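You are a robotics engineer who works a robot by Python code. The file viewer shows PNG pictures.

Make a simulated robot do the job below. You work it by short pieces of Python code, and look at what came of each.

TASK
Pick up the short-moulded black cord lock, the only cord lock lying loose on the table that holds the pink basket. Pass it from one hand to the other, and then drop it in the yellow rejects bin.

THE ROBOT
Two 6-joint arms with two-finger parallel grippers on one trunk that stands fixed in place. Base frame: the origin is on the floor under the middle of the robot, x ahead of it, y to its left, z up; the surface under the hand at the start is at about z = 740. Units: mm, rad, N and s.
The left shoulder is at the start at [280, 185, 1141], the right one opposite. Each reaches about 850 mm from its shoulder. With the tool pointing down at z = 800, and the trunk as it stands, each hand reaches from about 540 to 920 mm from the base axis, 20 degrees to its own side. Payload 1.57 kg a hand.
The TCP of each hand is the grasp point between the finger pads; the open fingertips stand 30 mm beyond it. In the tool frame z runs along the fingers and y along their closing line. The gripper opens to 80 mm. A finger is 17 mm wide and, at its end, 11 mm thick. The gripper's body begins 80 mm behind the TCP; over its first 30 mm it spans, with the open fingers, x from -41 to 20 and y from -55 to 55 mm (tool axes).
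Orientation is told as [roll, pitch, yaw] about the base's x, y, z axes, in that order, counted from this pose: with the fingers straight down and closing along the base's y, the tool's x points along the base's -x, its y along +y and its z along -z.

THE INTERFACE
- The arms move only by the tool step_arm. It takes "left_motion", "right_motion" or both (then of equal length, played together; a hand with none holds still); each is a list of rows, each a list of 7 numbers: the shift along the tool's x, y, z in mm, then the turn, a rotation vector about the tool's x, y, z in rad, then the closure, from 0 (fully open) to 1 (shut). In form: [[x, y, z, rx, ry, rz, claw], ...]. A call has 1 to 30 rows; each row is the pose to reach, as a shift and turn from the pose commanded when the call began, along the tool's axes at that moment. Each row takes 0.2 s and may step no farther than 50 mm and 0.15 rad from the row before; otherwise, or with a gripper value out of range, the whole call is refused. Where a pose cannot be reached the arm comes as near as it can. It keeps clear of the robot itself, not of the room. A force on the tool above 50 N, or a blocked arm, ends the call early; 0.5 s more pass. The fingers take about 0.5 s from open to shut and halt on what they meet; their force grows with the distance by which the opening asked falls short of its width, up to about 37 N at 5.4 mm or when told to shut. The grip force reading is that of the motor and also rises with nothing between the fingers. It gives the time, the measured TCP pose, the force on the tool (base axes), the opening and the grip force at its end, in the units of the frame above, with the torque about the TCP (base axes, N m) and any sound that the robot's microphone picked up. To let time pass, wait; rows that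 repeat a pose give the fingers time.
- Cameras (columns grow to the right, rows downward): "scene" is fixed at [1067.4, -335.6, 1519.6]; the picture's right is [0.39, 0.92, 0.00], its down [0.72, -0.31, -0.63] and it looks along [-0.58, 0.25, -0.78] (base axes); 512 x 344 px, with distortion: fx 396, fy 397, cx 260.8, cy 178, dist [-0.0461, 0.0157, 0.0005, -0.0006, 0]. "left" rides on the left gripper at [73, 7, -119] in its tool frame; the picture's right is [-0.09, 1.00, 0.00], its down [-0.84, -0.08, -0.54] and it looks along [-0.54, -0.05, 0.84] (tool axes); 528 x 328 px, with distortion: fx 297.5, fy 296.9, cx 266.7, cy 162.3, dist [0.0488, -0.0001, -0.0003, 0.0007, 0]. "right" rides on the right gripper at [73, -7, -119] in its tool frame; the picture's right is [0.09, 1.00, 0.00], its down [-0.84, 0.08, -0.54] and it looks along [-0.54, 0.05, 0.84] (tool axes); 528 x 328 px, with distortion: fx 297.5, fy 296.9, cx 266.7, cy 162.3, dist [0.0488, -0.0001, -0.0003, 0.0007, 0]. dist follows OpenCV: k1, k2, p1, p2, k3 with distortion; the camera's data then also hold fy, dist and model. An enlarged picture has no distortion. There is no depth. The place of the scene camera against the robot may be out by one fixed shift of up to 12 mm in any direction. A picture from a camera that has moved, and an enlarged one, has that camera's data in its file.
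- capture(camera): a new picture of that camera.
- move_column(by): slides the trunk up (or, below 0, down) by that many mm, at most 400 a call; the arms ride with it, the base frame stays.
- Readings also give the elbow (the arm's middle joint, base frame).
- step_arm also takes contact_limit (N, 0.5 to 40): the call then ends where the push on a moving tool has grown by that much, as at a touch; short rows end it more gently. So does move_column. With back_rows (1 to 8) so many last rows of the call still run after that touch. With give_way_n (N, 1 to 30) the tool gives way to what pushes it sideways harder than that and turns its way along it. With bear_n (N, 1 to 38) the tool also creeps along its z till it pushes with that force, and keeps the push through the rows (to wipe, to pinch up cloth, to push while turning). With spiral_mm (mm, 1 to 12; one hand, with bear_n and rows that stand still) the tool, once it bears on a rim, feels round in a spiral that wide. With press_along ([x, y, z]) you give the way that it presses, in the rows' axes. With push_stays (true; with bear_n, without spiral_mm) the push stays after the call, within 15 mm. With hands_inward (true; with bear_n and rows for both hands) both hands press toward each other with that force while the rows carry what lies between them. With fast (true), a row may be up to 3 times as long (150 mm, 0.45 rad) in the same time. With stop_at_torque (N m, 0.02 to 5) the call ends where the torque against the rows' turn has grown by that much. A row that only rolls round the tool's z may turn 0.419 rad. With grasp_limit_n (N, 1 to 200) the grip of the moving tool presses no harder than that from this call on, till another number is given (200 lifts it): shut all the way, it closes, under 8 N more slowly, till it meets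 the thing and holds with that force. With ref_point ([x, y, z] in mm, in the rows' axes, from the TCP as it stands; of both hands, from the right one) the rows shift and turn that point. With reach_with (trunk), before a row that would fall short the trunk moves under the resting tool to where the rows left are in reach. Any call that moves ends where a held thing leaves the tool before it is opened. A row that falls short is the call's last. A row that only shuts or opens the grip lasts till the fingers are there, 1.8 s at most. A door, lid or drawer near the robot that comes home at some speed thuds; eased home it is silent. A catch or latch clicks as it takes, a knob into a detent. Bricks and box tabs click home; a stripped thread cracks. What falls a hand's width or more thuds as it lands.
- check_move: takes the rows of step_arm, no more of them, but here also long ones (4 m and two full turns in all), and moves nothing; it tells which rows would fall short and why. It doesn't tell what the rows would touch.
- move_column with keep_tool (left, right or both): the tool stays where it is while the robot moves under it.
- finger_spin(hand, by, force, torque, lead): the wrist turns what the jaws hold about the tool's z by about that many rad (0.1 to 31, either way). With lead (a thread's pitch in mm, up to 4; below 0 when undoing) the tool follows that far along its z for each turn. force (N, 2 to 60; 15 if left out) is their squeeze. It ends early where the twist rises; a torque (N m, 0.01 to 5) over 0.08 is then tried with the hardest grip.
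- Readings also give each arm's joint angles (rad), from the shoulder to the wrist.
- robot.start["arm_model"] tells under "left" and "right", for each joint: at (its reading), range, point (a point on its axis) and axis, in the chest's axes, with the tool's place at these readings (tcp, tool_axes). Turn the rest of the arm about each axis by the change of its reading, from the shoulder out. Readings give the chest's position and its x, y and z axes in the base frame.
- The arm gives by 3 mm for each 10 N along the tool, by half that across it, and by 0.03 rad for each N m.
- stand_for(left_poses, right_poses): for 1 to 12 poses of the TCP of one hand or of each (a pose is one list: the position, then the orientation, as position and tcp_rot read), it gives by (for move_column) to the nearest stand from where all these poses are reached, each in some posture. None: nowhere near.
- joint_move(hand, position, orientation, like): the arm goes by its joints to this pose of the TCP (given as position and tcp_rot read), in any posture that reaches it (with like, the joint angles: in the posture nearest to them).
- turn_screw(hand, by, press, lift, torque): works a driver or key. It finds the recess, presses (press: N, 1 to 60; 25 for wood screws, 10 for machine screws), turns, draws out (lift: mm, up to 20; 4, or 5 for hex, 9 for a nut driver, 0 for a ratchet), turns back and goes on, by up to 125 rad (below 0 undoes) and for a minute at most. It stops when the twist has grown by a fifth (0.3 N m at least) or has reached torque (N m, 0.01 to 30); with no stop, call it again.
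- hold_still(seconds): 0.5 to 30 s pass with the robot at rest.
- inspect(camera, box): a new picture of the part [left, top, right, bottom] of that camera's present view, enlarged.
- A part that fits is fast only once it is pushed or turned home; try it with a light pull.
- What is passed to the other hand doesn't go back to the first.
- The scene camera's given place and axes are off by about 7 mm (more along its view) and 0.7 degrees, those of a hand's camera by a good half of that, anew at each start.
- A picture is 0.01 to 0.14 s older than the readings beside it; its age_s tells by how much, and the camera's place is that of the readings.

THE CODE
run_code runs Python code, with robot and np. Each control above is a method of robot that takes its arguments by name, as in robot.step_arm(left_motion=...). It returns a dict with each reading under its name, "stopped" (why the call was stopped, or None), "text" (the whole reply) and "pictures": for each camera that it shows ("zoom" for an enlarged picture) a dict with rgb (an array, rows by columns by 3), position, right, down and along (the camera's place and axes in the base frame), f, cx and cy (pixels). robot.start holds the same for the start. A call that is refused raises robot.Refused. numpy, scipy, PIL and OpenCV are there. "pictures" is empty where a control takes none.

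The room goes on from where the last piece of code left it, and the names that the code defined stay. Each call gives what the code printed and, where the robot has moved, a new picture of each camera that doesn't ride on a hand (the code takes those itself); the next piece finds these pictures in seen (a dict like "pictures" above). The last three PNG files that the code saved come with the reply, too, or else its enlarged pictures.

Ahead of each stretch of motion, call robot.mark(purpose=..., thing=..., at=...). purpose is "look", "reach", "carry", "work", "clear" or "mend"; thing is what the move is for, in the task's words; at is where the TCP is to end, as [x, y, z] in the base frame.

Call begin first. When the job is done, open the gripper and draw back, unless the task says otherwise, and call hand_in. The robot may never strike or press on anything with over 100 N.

Request:
begin()

```text
The code runs in /workdir/runs/start0.
time_s: 0.0
left_position: [592.8, 139.9, 1101.4]
left_tcp_rot: [-0.001, 0.001, 0.0]
left_contact_force: [-0.6, -0.9, -0.1]
left_ft_torque: [-0.04, 0.0, 0.0]
left_opening: 80.2
left_grip_force: 0.1
left_joint angles: [-0.143, 0.068, 0.0, 2.119, 0.0, 0.955, 0.143]
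left_elbow: [335.0, 177.0, 1467.8]
right_position: [522.2, -330.9, 1124.7]
right_tcp_rot: [0.0, -0.001, 0.0]
right_contact_force: [-0.7, -0.5, -0.4]
right_ft_torque: [0.0, 0.01, 0.01]
right_opening: 80.1
right_grip_force: 0.0
right_joint angles: [0.543, -0.063, 0.0, 2.178, 0.0, 1.025, -0.543]
right_elbow: [296.0, -194.1, 1470.7]
trunk travel left (down, up): [-736.0, 254.0]
chest position: [280.0, 0.4, 1141.1]
chest axes: [[1.0, 0.0, -0.0001], [0.0, 1.0, 0.0], [0.0001, 0.0, 1.0]]
at 0 s; pictures: scene
```

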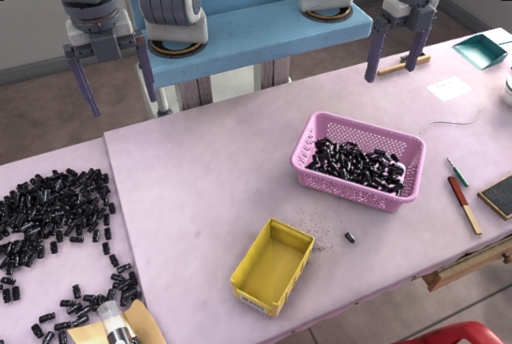

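```python
from PIL import Image
print(robot.start.keys())
print(robot.start['arm_model'])
p=robot.start['pictures']['scene']
print({k:v for k,v in p.items() if k!='rgb'})
z=robot.inspect(camera='scene',box=[320,215,380,260])
print({k:v for k,v in z['pictures']['zoom'].items() if k!='rgb'}, z['pictures']['zoom']['rgb'].shape)
Image.fromarray(z['pictures']['zoom']['rgb']).save('a.png')
l=robot.capture(camera='left');r=robot.capture(camera='right')
Image.fromarray(l['pictures']['left']['rgb']).save('b.png')
Image.fromarray(r['pictures']['right']['rgb']).save('c.png')
print({k:v for k,v in l['pictures']['left'].items() if k!='rgb'})
```

```text
dict_keys(['stopped', 'text', 'time_s', 'left_position', 'left_tcp_rot', 'left_contact_force', 'left_ft_torque', 'left_opening', 'left_grip_force', 'left_joint angles', 'left_elbow', 'right_position', 'right_tcp_rot', 'right_contact_force', 'right_ft_torque', 'right_opening', 'right_grip_force', 'right_joint angles', 'right_elbow', 'trunk travel left (down, up)', 'chest position', 'chest axes', 'pictures', 'arm_model'])
{'left': {'at': [-0.14329, 0.06807, 0.0, 2.11866, 0.0, 0.95487, 0.14329], 'range': [[-1.95477, 1.95477], [-0.31416, 2.70526], [0.0, 0.0], [0.03491, 2.56563], [-2.86234, 2.86234], [-2.00713, 2.00713], [-3.00197, 3.00197]], 'point': [[-0.1, 185.0, -99.9], [-0.1, 185.0, 0.1], [6.5, 184.1, 98.5], [57.1, 176.8, 325.5], [152.7, 163.0, 300.6], [312.8, 139.9, 186.2], [312.8, 139.9, 116.2]], 'axis': [[-0.0001, 0.0, 1.0], [0.1427, 0.9898, 0.0], [0.0, 0.0, 0.0], [0.1427, 0.9898, 0.0], [-0.8079, 0.1165, 0.5777], [0.1428, 0.9898, 0.0], [0.0001, 0.0, 1.0]], 'slides': [False, False, False, False, False, False, False], 'tcp': [312.8, 139.9, -38.8], 'tool_axes': [[-1.0, 0.0, 0.0001], [0.0, 1.0, 0.0], [-0.0001, 0.0, -1.0]]}, 'right': {'at':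 [0.54227, -0.06231, 0.0, 2.17869, 0.0, 1.02538, -0.54227], 'range': [[-1.95477, 1.95477], [-0.31416, 2.70526], [0.0, 0.0], [0.03491, 2.56563], [-2.86234, 2.86234], [-2.00713, 2.00713], [-3.00197, 3.00197]], 'point': [[-0.1, -185.0, -99.9], [-0.1, -185.0, 0.1], [-5.4, -181.8, 98.5], [12.7, -192.7, 330.3], [96.8, -243.3, 312.3], [241.9, -330.7, 209.4], [241.9, -330.7, 139.4]], 'axis': [[0.0001, 0.0, -1.0], [0.516, 0.8566, 0.0], [0.0, 0.0, 0.0], [0.516, 0.8566, 0.0], [0.7323, -0.4411, -0.5188], [0.516, 0.8566, 0.0], [0.0, 0.0, -1.0]], 'slides': [False, False, False, False, False, False, False], 'tcp': [241.9, -330.7, -15.6], 'tool_axes': [[-1.0, 0.0, 0.0], [0.0, 1.0, 0.0], [0.0, 0.0, -1.0]]}}
{'position': array([1067.4, -335.6, 1519.6]), 'right': array([0.3933, 0.9194, 0.    ]), 'down': array([ 0.7156, -0.3061, -0.6279]), 'along': array([-0.5773,  0.247 , -0.7783]), 'f': 396.0, 'cx': 260.8, 'cy': 178.0, 'fy': 397.0, 'dist': array([-0.0461,  0.0157,  0.0005, -0.0006,  0.    ]), 'model': 'radial', 'age_s': 0.046}
{'position': array([1067.4, -335.6, 1519.6]), 'right': array([0.3933, 0.9194, 0.    ]), 'down': array([ 0.7156, -0.3061, -0.6279]), 'along': array([-0.5773,  0.247 , -0.7783]), 'f': 3020.9, 'cx': -427.9, 'cy': -282.1, 'age_s': 0.046} (346, 512, 3)
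{'position': array([ 517.9,  147.8, 1221.9]), 'right': array([9.230e-02, 9.957e-01, 9.000e-04]), 'down': array([ 0.8367, -0.0781,  0.542 ]), 'along': array([ 0.5397, -0.0494, -0.8404]), 'f': 297.5, 'cx': 266.7, 'cy': 162.3, 'fy': 296.9, 'dist': array([ 0.0488, -0.0001, -0.0003,  0.0007,  0.    ]), 'model': 'radial', 'age_s': 0.021}
at 0 s; pictures: a.png, b.png, c.png
```

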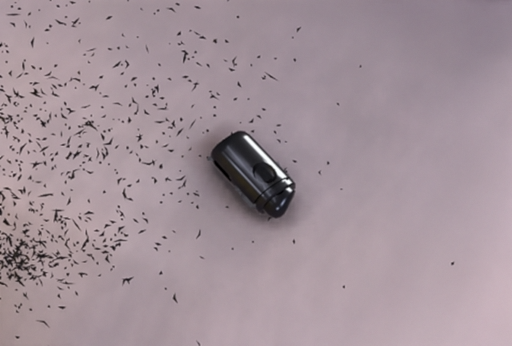

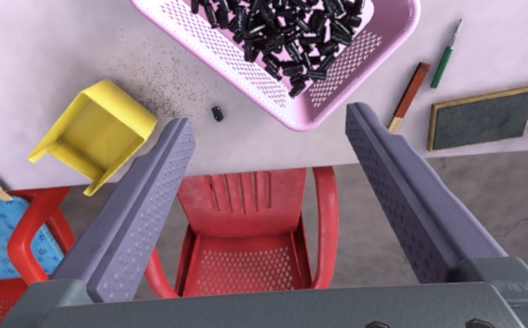

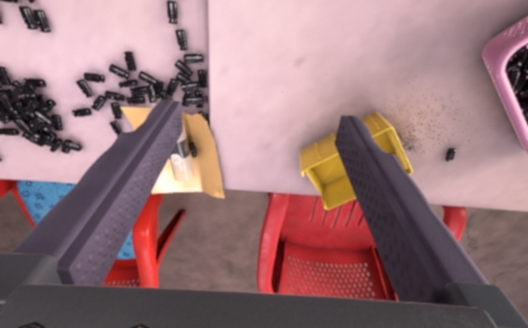

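```python
import cv2
zs=z['pictures']['zoom']
zl=robot.inspect(camera='left',box=[187,95,247,133])['pictures']['zoom']
zr=robot.inspect(camera='right',box=[421,135,481,173])['pictures']['zoom']
Image.fromarray(zl['rgb']).save('a.png');Image.fromarray(zr['rgb']).save('b.png')
print(zl['rgb'].shape)
zb=robot.inspect(camera='scene',box=[200,205,380,325])['pictures']['zoom']
Image.fromarray(zb['rgb']).save('c.png')
def ray(p,u,v):
    if 'dist' in p and p['dist'] is not None:
        K=np.array([[p['f'],0,p['cx']],[0,p.get('fy',p['f']),p['cy']],[0,0,1]])
        x,y=cv2.undistortPoints(np.array([[[u,v]]],float),K,np.array(p['dist'])).ravel()
    else:
        x=(u-p['cx'])/p['f'];y=(v-p['cy'])/p['f']
    d=p['along']+x*p['right']+y*p['down']
    return np.array(p['position'],float),d/np.linalg.norm(d)
def onz(p,u,v,z):
    o,d=ray(p,u,v);return o+d*(z-o[2])/d[2]
def tri(rs):
    A=np.zeros((3,3));b=np.zeros(3)
    for o,d in rs:
        M=np.eye(3)-np.outer(d,d);A+=M;b+=M@o
    x=np.linalg.solve(A,b)
    return x,[float(np.linalg.norm(np.cross(x-o,d))) for o,d in rs]
def proj(p,X):
    d=np.array(X)-p['position'];x=d@p['right']/(d@p['along']);y=d@p['down']/(d@p['along'])
    if 'dist' in p:
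        k=p['dist'];r2=x*x+y*y;s=1+k[0]*r2+k[1]*r2*r2
        x,y=x*s+2*k[2]*x*y+k[3]*(r2+2*x*x),y*s+k[2]*(r2+2*y*y)+2*k[3]*x*y
    return np.array([p['cx']+p['f']*x,p['cy']+p.get('fy',p['f'])*y])
```

```text
(328, 528, 3)
at 0 s; pictures: a.png, b.png, c.png
```

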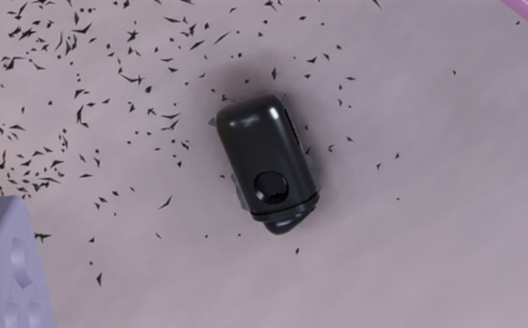

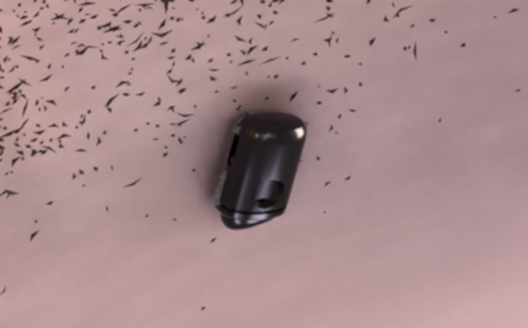

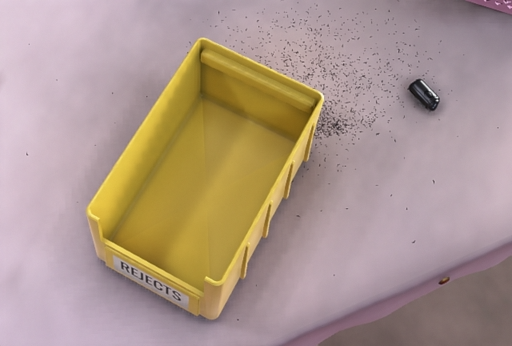

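```python
np.set_printoptions(precision=3,suppress=True)
print('centre',tri([ray(zs,253,174),ray(zl,267,162),ray(zr,260,170)]))
print('LR',tri([ray(zl,267,162),ray(zr,260,170)]))
print('hole',tri([ray(zs,264,173),ray(zl,271,186),ray(zr,270,195)]))
print('tip',tri([ray(zs,278,216),ray(zl,277,232),ray(zr,233,226)]))
for zz in (740,746,752):
  print(zz)
  print('L',onz(zl,246,100,zz),onz(zl,287,213,zz),onz(zl,278,234,zz), onz(zl,229,165,zz),onz(zl,299,141,zz))
  print('S',onz(zs,224,138,zz),onz(zs,277,197,zz),onz(zs,278,217,zz))
  print('R',onz(zr,273,121,zz),onz(zr,250,208,zz),onz(zr,233,228,zz))
zl2=robot.inspect(camera='left',box=[0,70,210,200])['pictures']['zoom']
zr2=robot.inspect(camera='right',box=[270,100,470,225])['pictures']['zoom']
Image.fromarray(zl2['rgb']).resize((1056,656),Image.BICUBIC).save('a.png');Image.fromarray(zr2['rgb']).resize((1056,656),Image.BICUBIC).save('b.png')
Image.fromarray(zb['rgb']).resize((1024,692),Image.BICUBIC).save('c.png');print(zb['rgb'].shape)
```

```text
centre (array([721.534,  41.526, 734.999]), [9.681604306722237, 0.7637413588344522, 9.155799665795229])
LR (array([716.764,  44.633, 745.733]), [0.0642820315419092, 0.06428203154208945])
hole (array([724.739,  42.434, 740.18 ]), [9.812998808189016, 0.8551964466766548, 9.253403754351362])
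tip (array([736.729,  40.976, 735.408]), [9.968523719170124, 0.623220207279687, 9.518277586306548])
740
L [705.733  41.632 740.   ] [730.668  45.405 740.   ] [735.129  42.737 740.   ] [719.161  35.626 740.   ] [715.342  50.596 740.   ]
S [713.532  27.205 740.   ] [737.014  31.152 740.   ] [742.874  27.902 740.   ]
R [707.119  46.518 740.   ] [729.822  50.978 740.   ] [735.426  49.346 740.   ]
746
L [703.394  42.953 746.   ] [728.019  46.68  746.   ] [732.425  44.045 746.   ] [716.655  37.022 746.   ] [712.884  51.806 746.   ]
S [716.256  24.413 746.   ] [739.557  28.33  746.   ] [745.372  25.104 746.   ]
R [704.028  41.968 746.   ] [726.461  46.374 746.   ] [731.998  44.762 746.   ]
752
L [701.056  44.275 752.   ] [725.37   47.955 752.   ] [729.72   45.353 752.   ] [714.149  38.419 752.   ] [710.425  53.016 752.   ]
S [718.979  21.621 752.   ] [742.1    25.507 752.   ] [747.869  22.307 752.   ]
R [700.936  37.417 752.   ] [723.1    41.771 752.   ] [728.571  40.178 752.   ]
(346, 512, 3)
at 0 s; pictures: a.png, b.png, c.png
```

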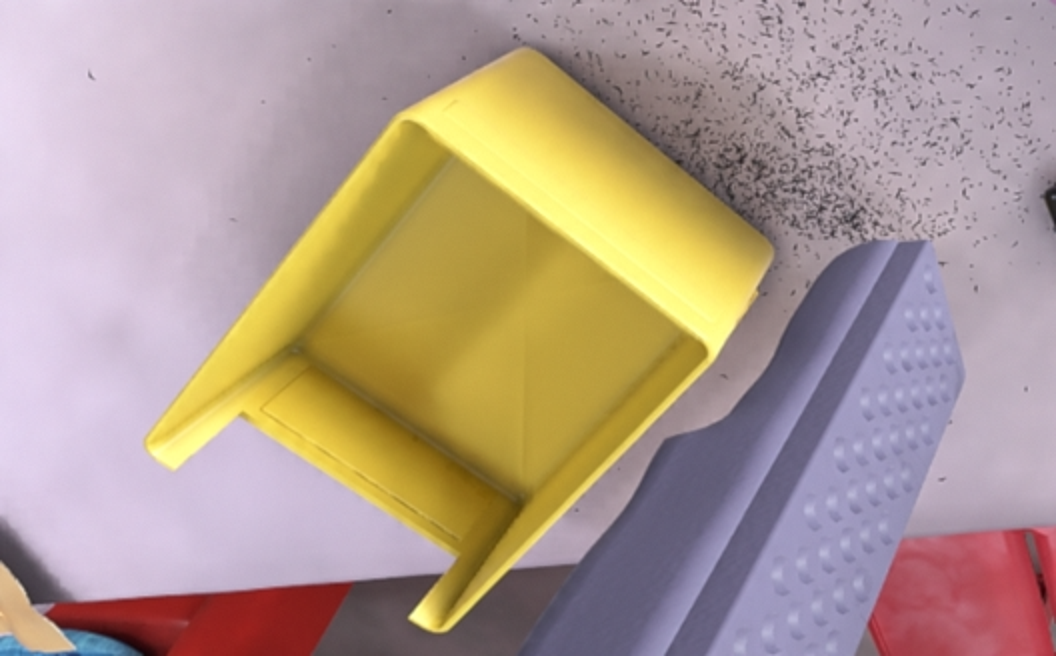

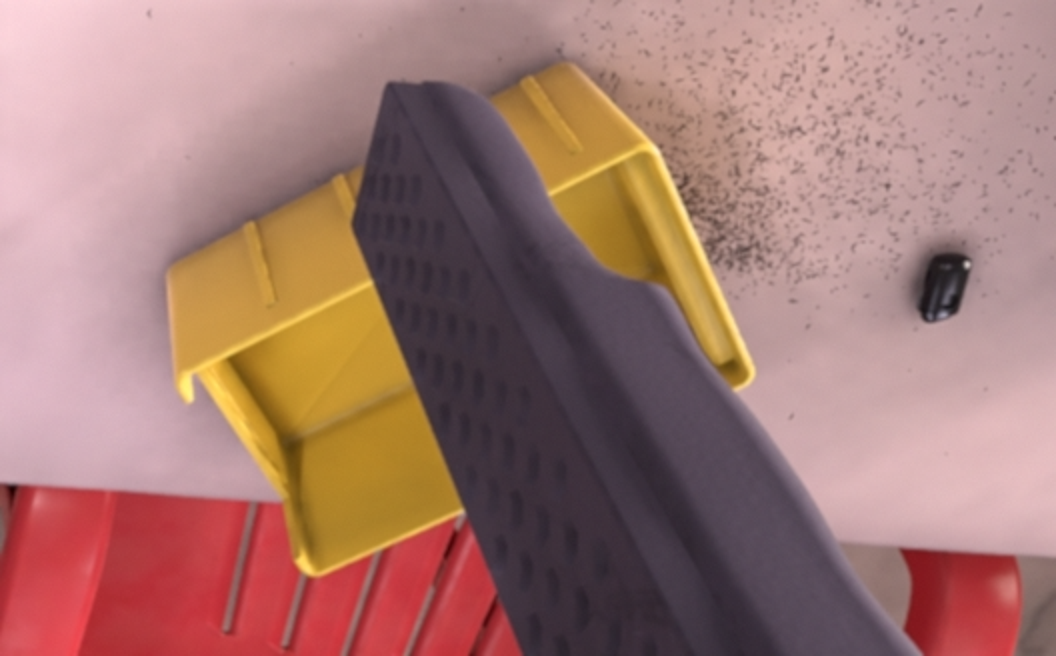

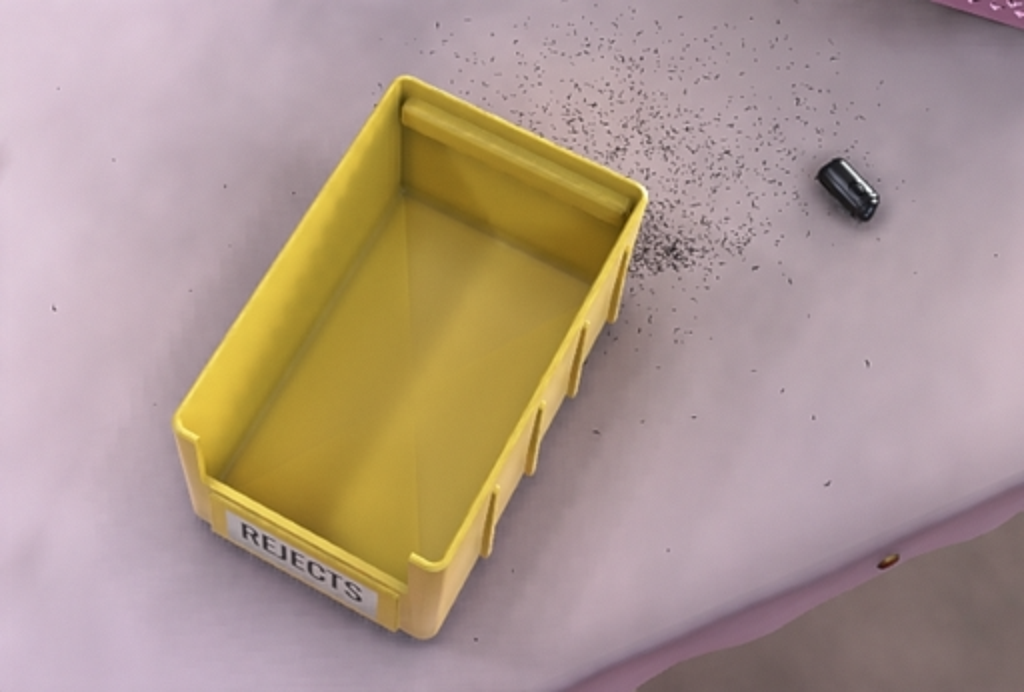

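```python
C={'A':((402,77),(402,117),(652,147)),'B':((644,190),(713,353),(750,381)),'C':((438,567),(439,628),(314,574)),'D':((177,421),(147,442),(180,376))}
for k,(s,l_,r_) in C.items():
    rs=[ray(zb,s[0]/2,s[1]/2),ray(zl2,l_[0]/2,l_[1]/2),ray(zr2,r_[0]/2,r_[1]/2)]
    print(k,tri(rs),tri(rs[1:]))
print('bottom A',tri([ray(zl2,526/2,46/2),ray(zr2,568/2,62/2)]))
ps=robot.start['pictures']['scene'];pl=l['pictures']['left'];pr=r['pictures']['right']
for zz in (800,820,840):
    print(zz,[onz(ps,*q,zz) for q in [(292,163),(410,202),(424,142),(317,113)]], onz(pl,300,131,zz),onz(pr,483,50,zz))
Image.fromarray(ps['rgb']).resize((1536,1032),Image.BICUBIC).save('a.png')
```

```text
A (array([ 642.97 , -124.47 ,  807.957]), [8.920907167238754, 1.9617873820100837, 9.577914530232563]) (array([ 638.293, -119.289,  818.299]), [0.5984721703682222, 0.598472170368177])
B (array([724.612, -62.495, 807.597]), [8.648389543106918, 0.2640475853899985, 8.490017909989662]) (array([720.271, -57.952, 815.845]), [0.25112185088392036, 0.25112185088400063])
C (array([ 823.679, -191.537,  807.452]), [7.828616744759494, 1.1097260857152114, 8.382447895042716]) (array([ 817.093, -185.658,  815.656]), [0.2543165963130814, 0.2543165963132752])
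D (array([ 741.573, -253.496,  806.532]), [6.600171931819487, 2.464724341457655, 7.609133399132536]) (array([ 735.756, -247.526,  815.045]), [0.15636320737246343, 0.15636320737275147])
bottom A (array([ 642.489, -120.02 ,  742.763]), [0.0072858239892853, 0.007285823989321463])
800 [array([520.616, -19.89 , 800.   ]), array([728.474, 173.173, 800.   ]), array([588.912, 320.534, 800.   ]), array([386.614, 120.612, 800.   ])] [735.083 180.76  800.   ] [518.528 -26.27  800.   ]
820 [array([535.813, -28.664, 820.   ]), array([737.894, 159.033, 820.   ]), array([602.211, 302.298, 820.   ]), array([405.535, 107.932, 820.   ])] [724.787 179.198 820.   ] [515.319 -40.21  820.   ]
840 [array([551.01 , -37.439, 840.   ]), array([747.314, 144.892, 840.   ]), array([615.51 , 284.062, 840.   ]), array([424.456,  95.253, 840.   ])] [714.492 177.635 840.   ] [512.109 -54.151 840.   ]
at 0 s; pictures: a.png
```

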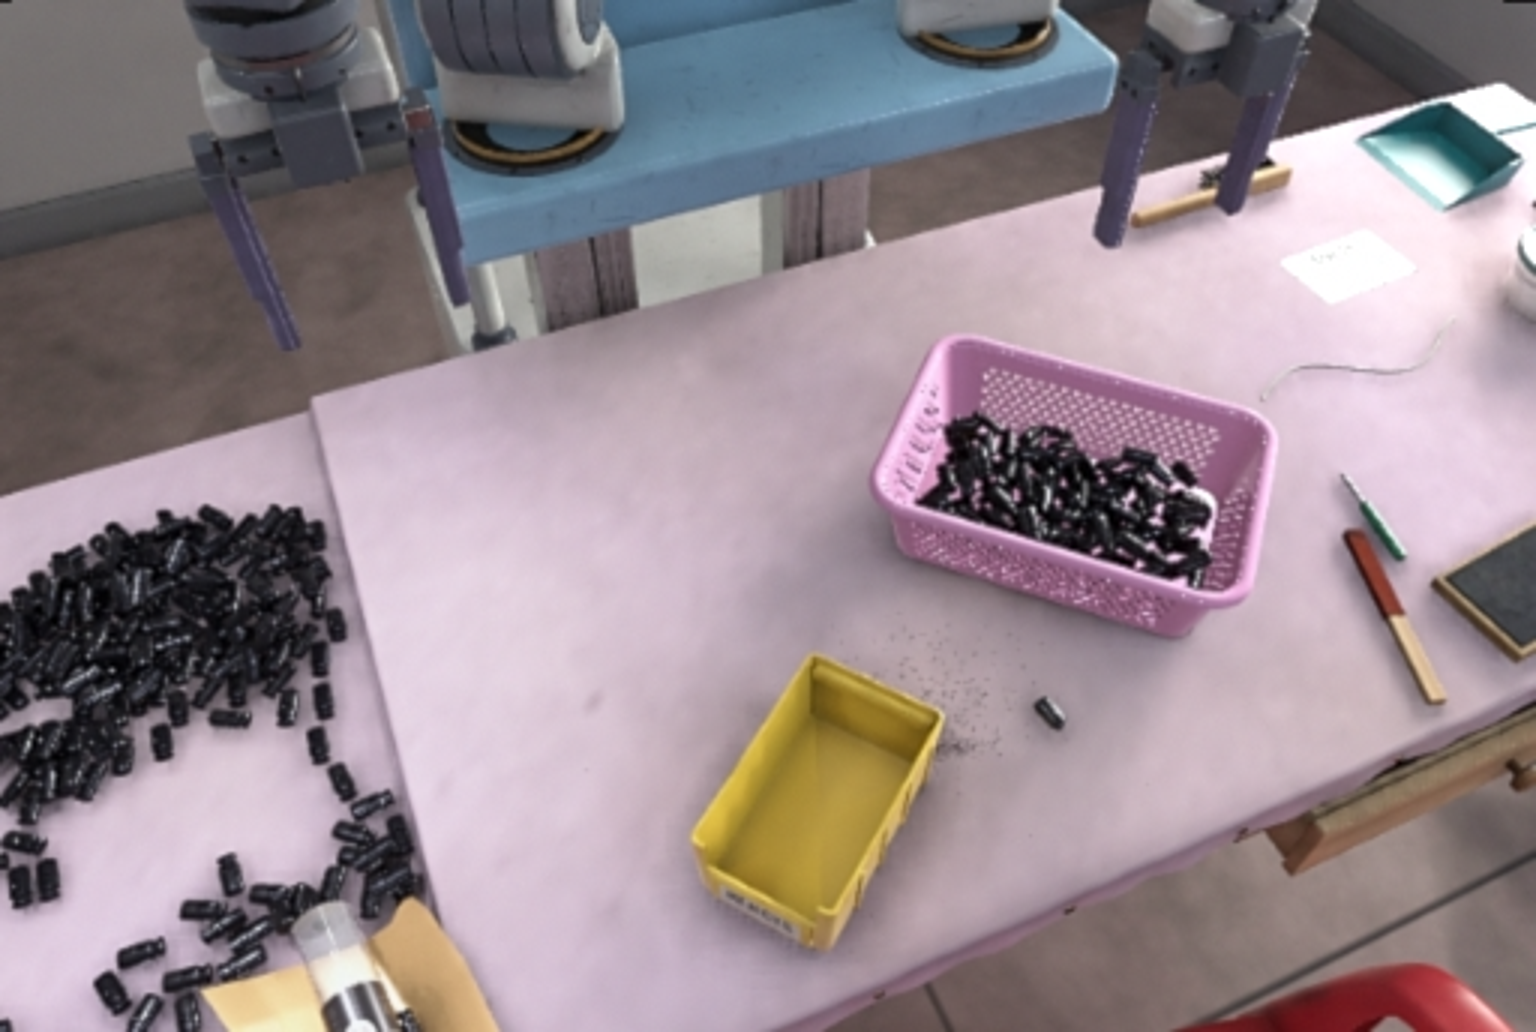

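```python
from scipy.spatial.transform import Rotation as Rot
R0=np.diag([-1.,1,-1])
def Rof(rpy): return Rot.from_euler('xyz',rpy).as_matrix()@R0
def rpyof(R): return Rot.from_matrix(R@R0.T).as_euler('xyz')
fl1=robot.inspect(camera='left',box=[130,105,230,167])['pictures']['zoom']
fl2=robot.inspect(camera='left',box=[310,90,410,152])['pictures']['zoom']
fr1=robot.inspect(camera='right',box=[120,88,220,150])['pictures']['zoom']
fr2=robot.inspect(camera='right',box=[300,103,400,165])['pictures']['zoom']
def side(ims,name,s=1.5):
    a=np.hstack([i['rgb'] for i in ims]);Image.fromarray(a).resize((int(a.shape[1]*s),int(a.shape[0]*s)),Image.BICUBIC).save(name)
side([fl1,fl2],'a.png');side([fr1,fr2],'b.png')
s1=robot.inspect(camera='scene',box=[20,0,200,120])['pictures']['zoom']
s2=robot.inspect(camera='scene',box=[330,0,480,100])['pictures']['zoom']
side([s1,s2],'c.png')
```

```text
at 0 s; pictures: a.png, b.png, c.png
```

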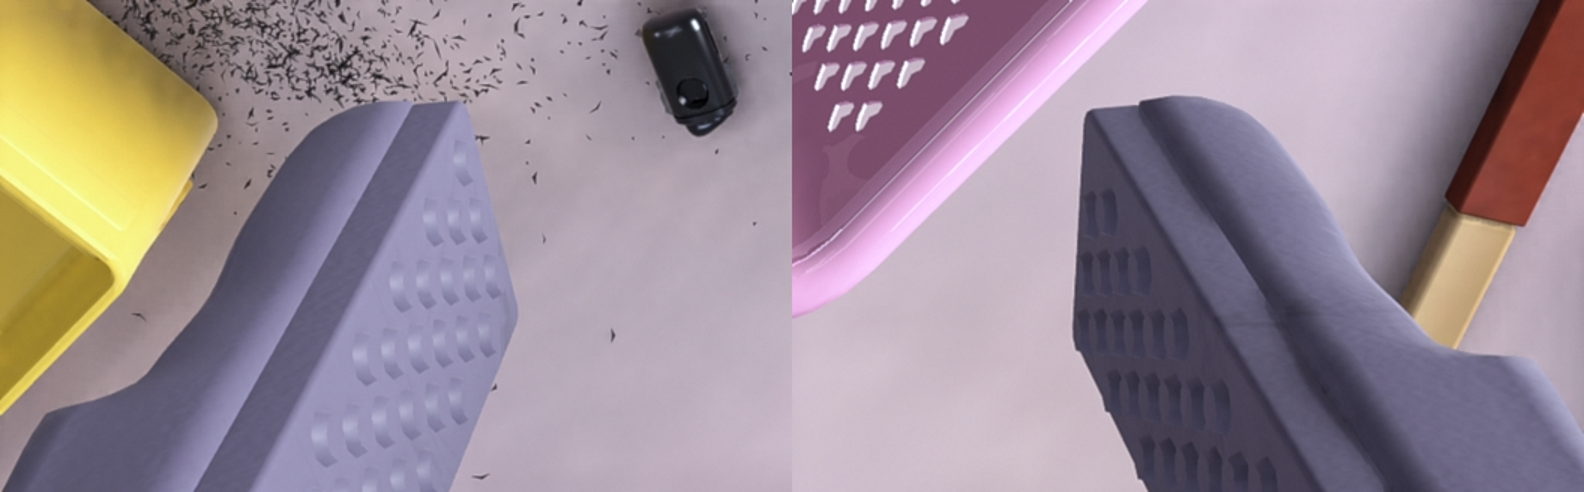

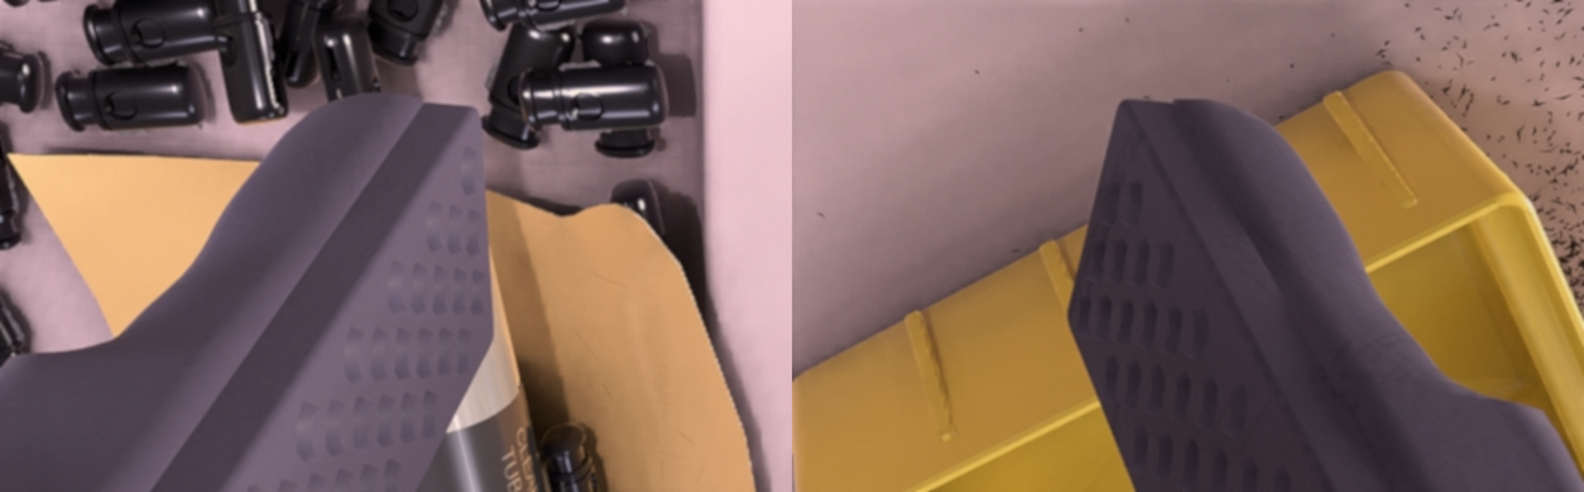

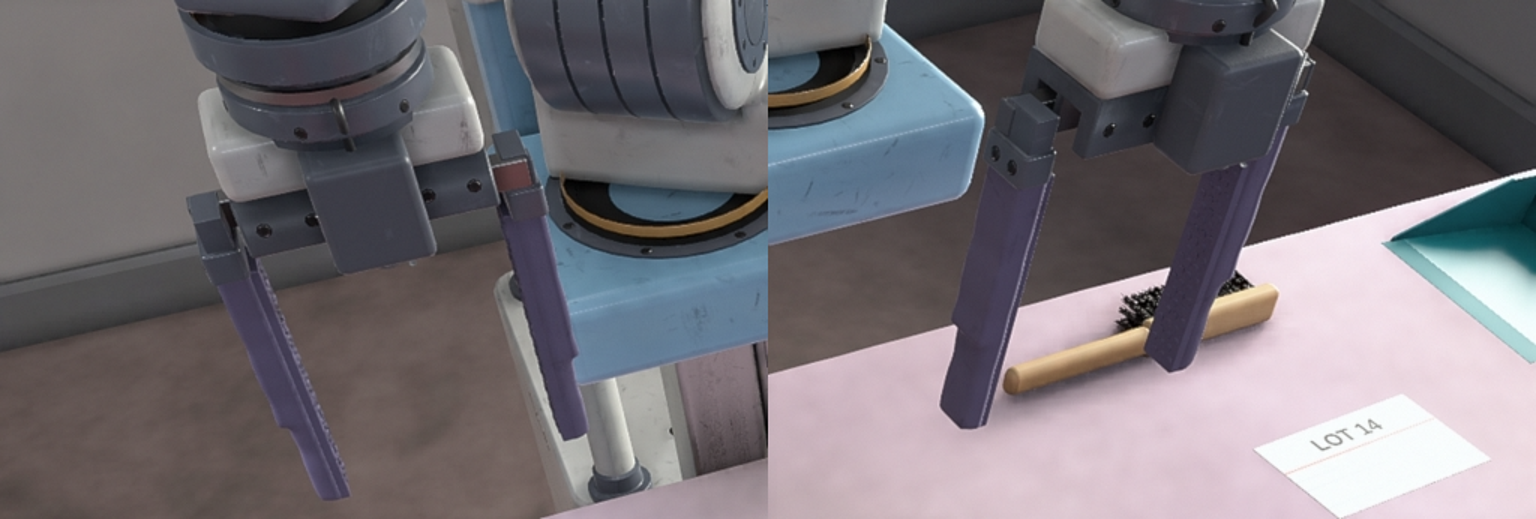

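```python
st=robot.start
def pose(s,h): return np.array(s[h+'_position'],float),Rof(s[h+'_tcp_rot'])
def toolray(p,u,v,P,R):
    o,d=ray(p,u,v);return R.T@(o-P),R.T@d
def onplane(o,d,ax,val): return o+d*(val-o[ax])/d[ax]
PL,RL=pose(st,'left');PR,RR=pose(st,'right')
print(RL.T@(pl['position']-PL),RR.T@(pr['position']-PR))
feat={'left':[(fl1,467,100,-40),(fl1,518,318,-40),(fl2,1086-792,110,40),(fl2,1073-792,335,40)],
'right':[(fr1,481,107,-40),(fr1,494,335,-40),(fr2,1121-792,100,40),(fr2,1068-792,315,40)]}
for h,(P,R) in (('left',(PL,RL)),('right',(PR,RR))):
    for p,u,v,y in feat[h]:
        o,d=toolray(p,u/1.5,v/1.5,P,R)
        print(h,onplane(o,d,1,y),onplane(o,d,2,30))
# kinematics
am=st['arm_model']
def fk(h,q,chest=np.array([280,0.4,1141.1]),pts=False):
    m=am[h];R=np.eye(3);t=np.zeros(3);out=[]
    for i in range(7):
        a=np.array(m['axis'][i]);p=np.array(m['point'][i])
        out.append(R@p+t+chest)
        if np.linalg.norm(a)<.5: continue
        Ri=Rot.from_rotvec(a/np.linalg.norm(a)*(q[i]-m['at'][i])).as_matrix()
        t=t+R@(p-Ri@p);R=R@Ri
    P=R@np.array(m['tcp'])+t+chest;Rt=R@np.array(m['tool_axes']).T
    return (P,Rt,out) if pts else (P,Rt)
from scipy.optimize import least_squares
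idx=[0,1,3,4,5,6]
def ik(h,P,R,q0,chest=np.array([280,0.4,1141.1])):
    rg=np.array(am[h]['range'])[idx]
    def f(x):
        q=np.zeros(7);q[idx]=x;p,r=fk(h,q,chest)
        return np.r_[p-P,200*Rot.from_matrix(r@R.T).as_rotvec()]
    s=least_squares(f,np.clip(np.array(q0)[idx],rg[:,0]+1e-4,rg[:,1]-1e-4),bounds=(rg[:,0],rg[:,1]))
    q=np.zeros(7);q[idx]=s.x;return q,np.linalg.norm(s.fun)
qL=st['left_joint angles'];qR=st['right_joint angles']
print('pick',ik('left',np.array([706,43,772]),Rof([0,0,.165]),qL))
print('drop',ik('right',np.array([728,-153,830]),Rof([0,0,.6]),qR))
def fr(x,z):
    x=np.array(x,float);z=np.array(z,float);z/=np.linalg.norm(z);x-=z*(x@z);x/=np.linalg.norm(x);return np.c_[x,np.cross(z,x),z]
for H in ([700,-20,950],[700,-20,900],[740,0,900]):
  for a in (30,45,60):
    s,c=np.sin(np.radians(a)),np.cos(np.radians(a))
    Rl=fr([0,c,-s],[0,-s,-c]);Rr=fr([0,-c,-s],[0,s,-c])
    print(H,a,ik('left',H-25*Rl[:,2],Rl,qL),ik('right',H-25*Rr[:,2],Rr,qR))
```

```text
[  75.02     7.78  -120.433] [  74.88    -5.2   -119.875]
left [ 11.617 -40.     29.019] [ 11.201 -40.314  30.   ]
left [ -5.054 -40.     28.068] [ -6.096 -40.622  30.   ]
left [19.535 40.    10.307] [11.177 44.853 30.   ]
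left [ 4.689 40.    10.445] [-5.819 44.814 30.   ]
right [ 20.06  -40.     12.866] [ 12.984 -44.492  30.   ]
right [  5.257 -40.     12.452] [ -3.976 -44.615  30.   ]
right [14.533 40.    25.935] [12.85 41.26 30.  ]
right [-1.89  40.    25.979] [-4.007 41.246 30.   ]
pick (array([-0.323,  1.11 ,  0.   ,  1.659, -0.   ,  0.372,  0.488]), np.float64(1.273010270092213e-11))
drop (array([-0.07 ,  0.958,  0.   ,  1.728,  0.   ,  0.455, -0.53 ]), np.float64(1.615026530265616e-13))
[700, -20, 950] 30 (array([-0.189,  0.651,  0.   ,  1.861,  0.847,  0.715, -2.06 ]), np.float64(3.5828478447230035e-13)) (array([-0.094,  0.639,  0.   ,  1.886,  0.822,  0.747, -2.131]), np.float64(1.0403445377228034e-11))
[700, -20, 950] 45 (array([-0.068,  0.731,  0.   ,  1.892,  1.158,  0.879, -2.444]), np.float64(1.8160496944037155e-13)) (array([ 0.029,  0.729,  0.   ,  1.896,  1.091,  0.922, -2.473]), np.float64(2.3531927118653797e-13))
[700, -20, 950] 60 (array([ 0.026,  0.861,  0.   ,  1.874,  1.323,  1.104, -2.682]), np.float64(5.681299689077406e-13)) (array([ 0.123,  0.865,  0.   ,  1.861,  1.236,  1.143, -2.686]), np.float64(1.378762315234239e-13))
[700, -20, 900] 30 (array([-0.189,  0.768,  0.   ,  1.861,  0.961,  0.642, -2.206]), np.float64(1.7315122920831272e-13)) (array([-0.094,  0.758,  0.   ,  1.886,  0.928,  0.671, -2.271]), np.float64(3.842350555362874e-13))
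[700, -20, 900] 45 (array([-0.068,  0.857,  0.   ,  1.872,  1.243,  0.84 , -2.574]), np.float64(1.293752729468742e-12)) (array([ 0.029,  0.856,  0.   ,  1.875,  1.168,  0.876, -2.596]), np.float64(2.8996714747330376e-13))
[700, -20, 900] 60 (array([ 0.026,  0.995,  0.   ,  1.827,  1.367,  1.084, -2.778]), np.float64(2.5243578478384444e-13)) (array([ 0.123,  0.999,  0.   ,  1.814,  1.275,  1.117, -2.777]), np.float64(4.272531634925572e-12))
[740, 0, 900] 30 (array([-0.131,  0.837,  0.   ,  1.694,  0.841,  0.727, -2.116]), np.float64(2.572064832852731e-13)) (array([-0.128,  0.837,  0.   ,  1.694,  0.841,  0.728, -2.118]), np.float64(2.283850454696788e-13))
[740, 0, 900] 45 (array([-0.019,  0.923,  0.   ,  1.694,  1.119,  0.904, -2.45 ]), np.float64(3.757698869980684e-13)) (array([-0.017,  0.923,  0.   ,  1.694,  1.118,  0.905, -2.451]), np.float64(1.454791730040355e-13))
[740, 0, 900] 60 (array([ 0.067,  1.055,  0.   ,  1.64 ,  1.27 ,  1.131, -2.645]), np.float64(2.6464374792974794e-13)) (array([ 0.07 ,  1.055,  0.   ,  1.641,  1.268,  1.132, -2.646]), np.float64(3.5759671896923693e-12))
at 0 s; pictures: none, as the robot has not moved
```

```python
t1=robot.inspect(camera='scene',box=[80,70,170,130])['pictures']['zoom']
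t2=robot.inspect(camera='scene',box=[350,40,435,97])['pictures']['zoom']
def big(p,name,s=2,pts=()):
    a=cv2.resize(p['rgb'],None,fx=s,fy=s,interpolation=cv2.INTER_CUBIC)
    for X in pts:
        u=(proj(p,X)+.5)*s-.5;cv2.circle(a,(int(round(u[0])),int(round(u[1]))),3,(255,0,0),-1)
    Image.fromarray(a).save(name)
tips=[np.array([x,y,30]) for x in(-8.5,8.5) for y in (-40,40)]
big(t1,'a.png',2.5,[PR+RR@t for t in tips]);big(t2,'b.png',2.5,[PL+RL@t for t in tips])
big(pl,'c.png',2.5,[PL+RL@np.array([x,y,zz]) for x in(-8.5,8.5) for y in (-40,40) for zz in (30,0,-30,-60)])
```

```text
at 0 s; pictures: a.png, b.png, c.png
```

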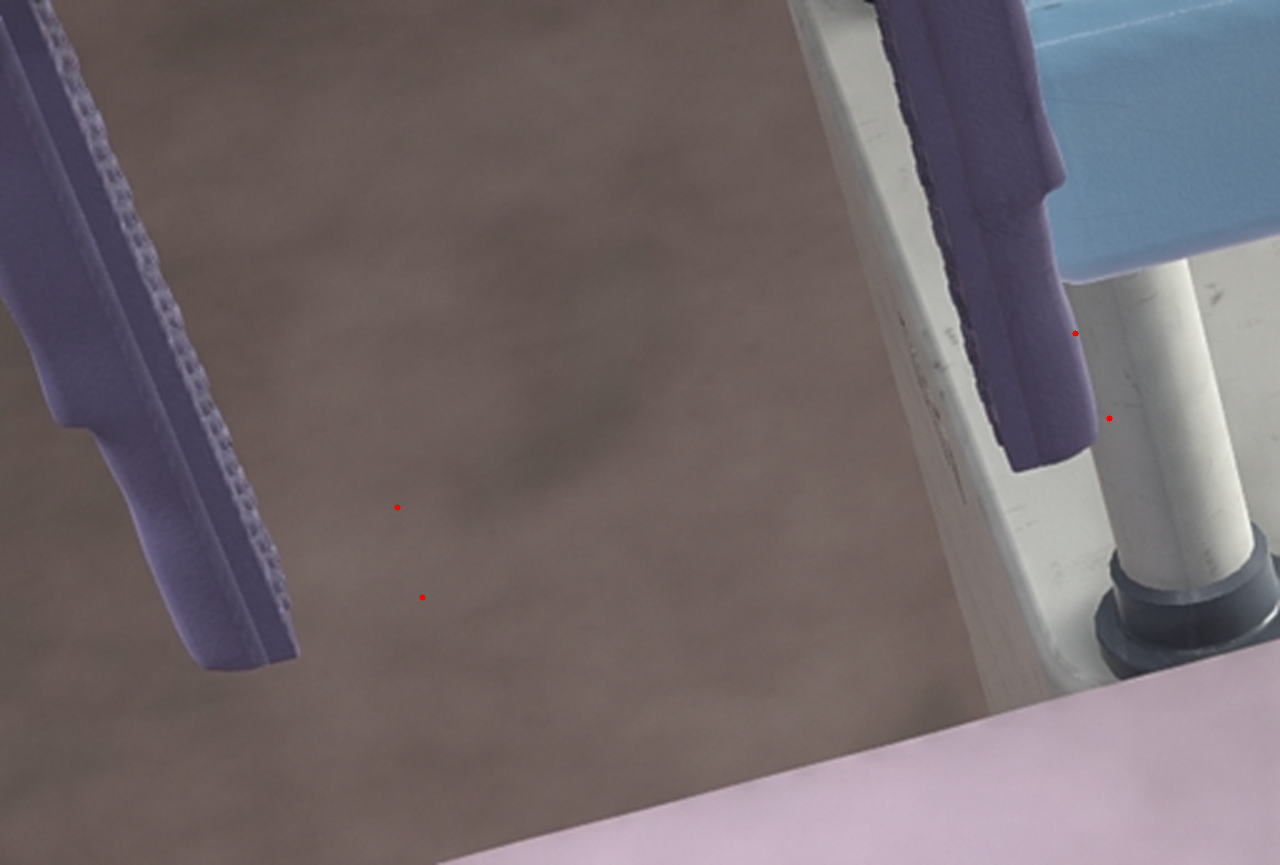

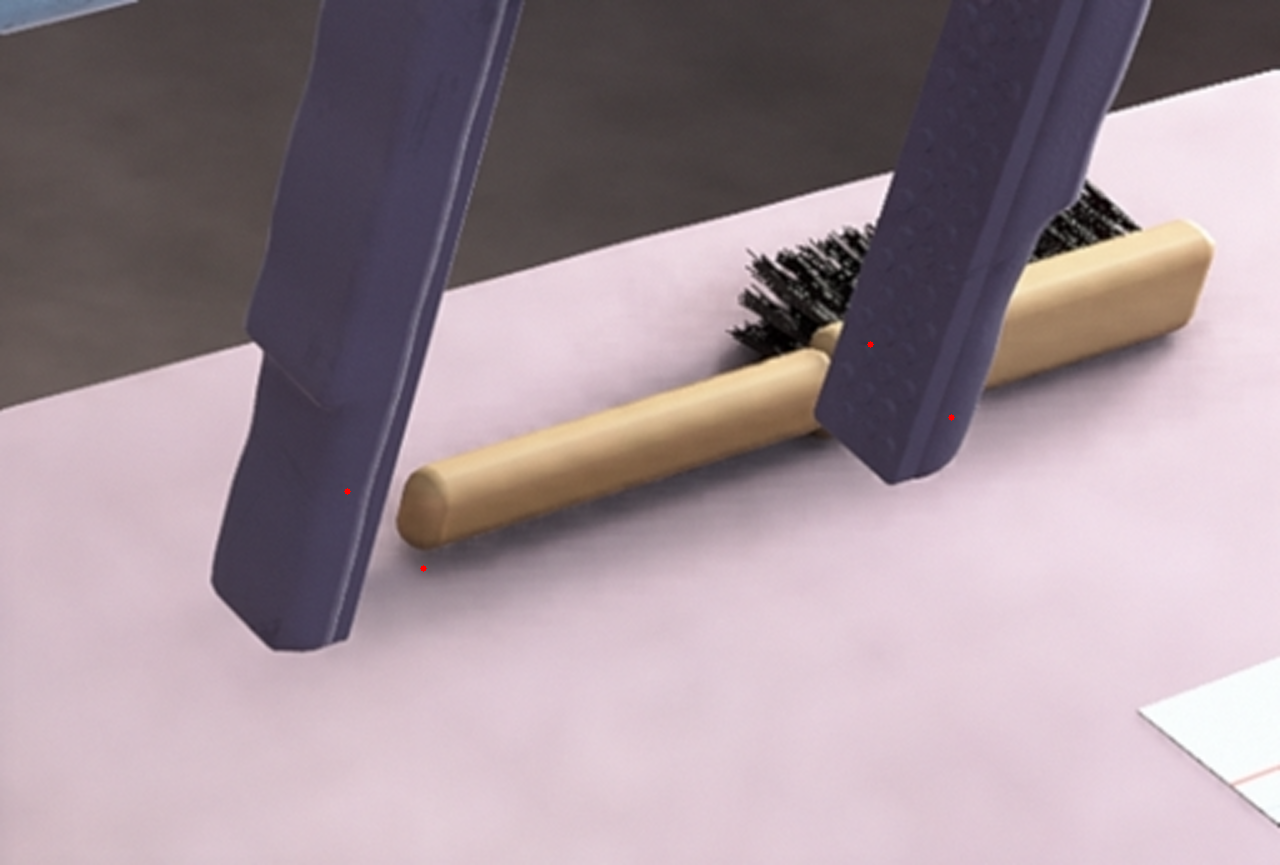

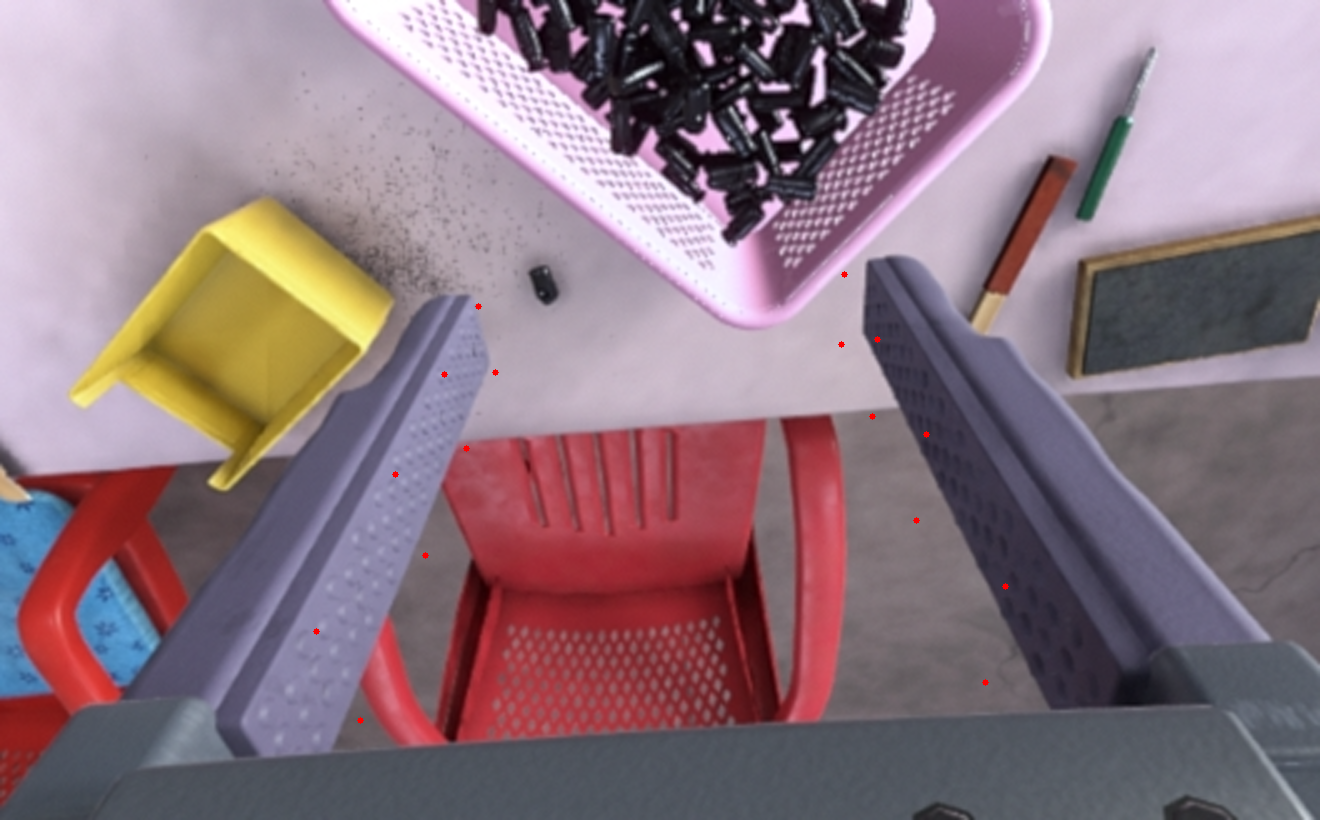

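```python
cmd={'left':[PL.copy(),Rof([0,0,0]),0.],'right':[PR.copy(),Rof([0,0,0]),0.]}
last=st
def ease(n): t=np.arange(1,n+1)/n; return .5-.5*np.cos(np.pi*t)
def bez(pts,t):
    pts=[np.array(p,float) for p in pts]
    while len(pts)>1: pts=[a*(1-t)+b*t for a,b in zip(pts,pts[1:])]
    return pts[0]
def path(h,P,R=None,c=None,n=10,via=(),rot=(0,1),cl=(0,1)):
    P0,R0_,c0=cmd[h];R=R0_ if R is None else R;c=c0 if c is None else c
    rv=Rot.from_matrix(R0_.T@R).as_rotvec();pts=[P0,*via,P]
    T=np.linspace(0,1,200);B=np.array([bez(pts,t) for t in T]);L=np.r_[0,np.cumsum(np.linalg.norm(np.diff(B,axis=0),axis=1))]
    out=[]
    for s in ease(n):
        t=np.interp(s*L[-1],L,T) if L[-1]>1e-6 else s
        sr=np.clip((s-rot[0])/(rot[1]-rot[0]),0,1);sc=np.clip((s-cl[0])/(cl[1]-cl[0]),0,1)
        out.append([bez(pts,t),R0_@Rot.from_rotvec(rv*sr).as_matrix(),c0+(c-c0)*sc])
    return out
def rows(h,w):
    P0,R0_,_=cmd[h]
    return [[*map(float,R0_.T@(P-P0)),*map(float,Rot.from_matrix(R0_.T@R).as_rotvec()),float(c)] for P,R,c in w]
def go(left=None,right=None,check=False,**kw):
    global last
    a={}
    if left: a['left_motion']=rows('left',left)
    if right: a['right_motion']=rows('right',right)
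    if check: return robot.check_move(**a)
    last=robot.step_arm(**a,**kw)
    for h,w in (('left',left),('right',right)):
        if w:
            cmd[h]=list(w[-1])
            if last['stopped']: cmd[h][:2]=pose(last,h)
    print(last['text']);return last
Ppre=np.array([704.,42.5,812])
w=path('left',Ppre,Rof([0,0,.165]),.5,n=13,via=[[704,42.5,960]])
ck=go(left=w,check=True);print(ck['text'])
robot.mark(purpose='reach',thing='short-moulded black cord lock',at=[704,42.5,772])
go(left=w)
pl2=robot.capture(camera='left')['pictures']['left'];big(pl2,'a.png',2.5)
def look(cam,X,w=60):
    p=robot.capture(camera=cam)['pictures'][cam];u,v=proj(p,X);H,W=p['rgb'].shape[:2];h=w*H/W
    u=np.clip(u,w/2,W-w/2);v=np.clip(v,h/2,H-h/2)
    return robot.inspect(camera=cam,box=[int(round(u-w/2)),int(round(v-h/2)),int(round(u+w/2)),int(round(v+h/2))])['pictures']['zoom']
zl3=look('left',[712,44,765],170);big(zl3,'b.png',2.5)
zr3=look('right',[712,44,765],88);big(zr3,'c.png',2.5)
```

```text
every row is in reach
time_s: 3.2
left_position: [703.6, 42.6, 812.8]
left_tcp_rot: [0.004, 0.001, 0.166]
left_contact_force: [0.3, -0.2, 0.6]
left_ft_torque: [-0.02, 0.01, 0.01]
left_opening: 38.8
left_grip_force: 0.1
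left_joint angles: [-0.325, 1.0, 0.0, 1.721, -0.007, 0.422, 0.497]
left_elbow: [560.4, 89.7, 1287.0]
right_position: [522.3, -330.9, 1124.5]
right_tcp_rot: [0.0, -0.001, 0.0]
right_contact_force: [-0.5, -0.1, -0.1]
right_ft_torque: [0.0, -0.01, 0.0]
right_opening: 80.1
right_grip_force: 0.0
right_joint angles: [0.543, -0.061, 0.0, 2.178, 0.0, 1.025, -0.543]
right_elbow: [296.0, -194.1, 1470.7]
left joints allow a turn about the tool's z of: [3.491, -2.443]
trunk travel left (down, up): [-736.0, 254.0]
chest position: [280.0, 0.4, 1141.1]
chest axes: [[1.0, 0.0, -0.0001], [0.0, 1.0, 0.0], [0.0001, 0.0, 1.0]]
at 3 s; pictures: scene, a.png, b.png, c.png
```

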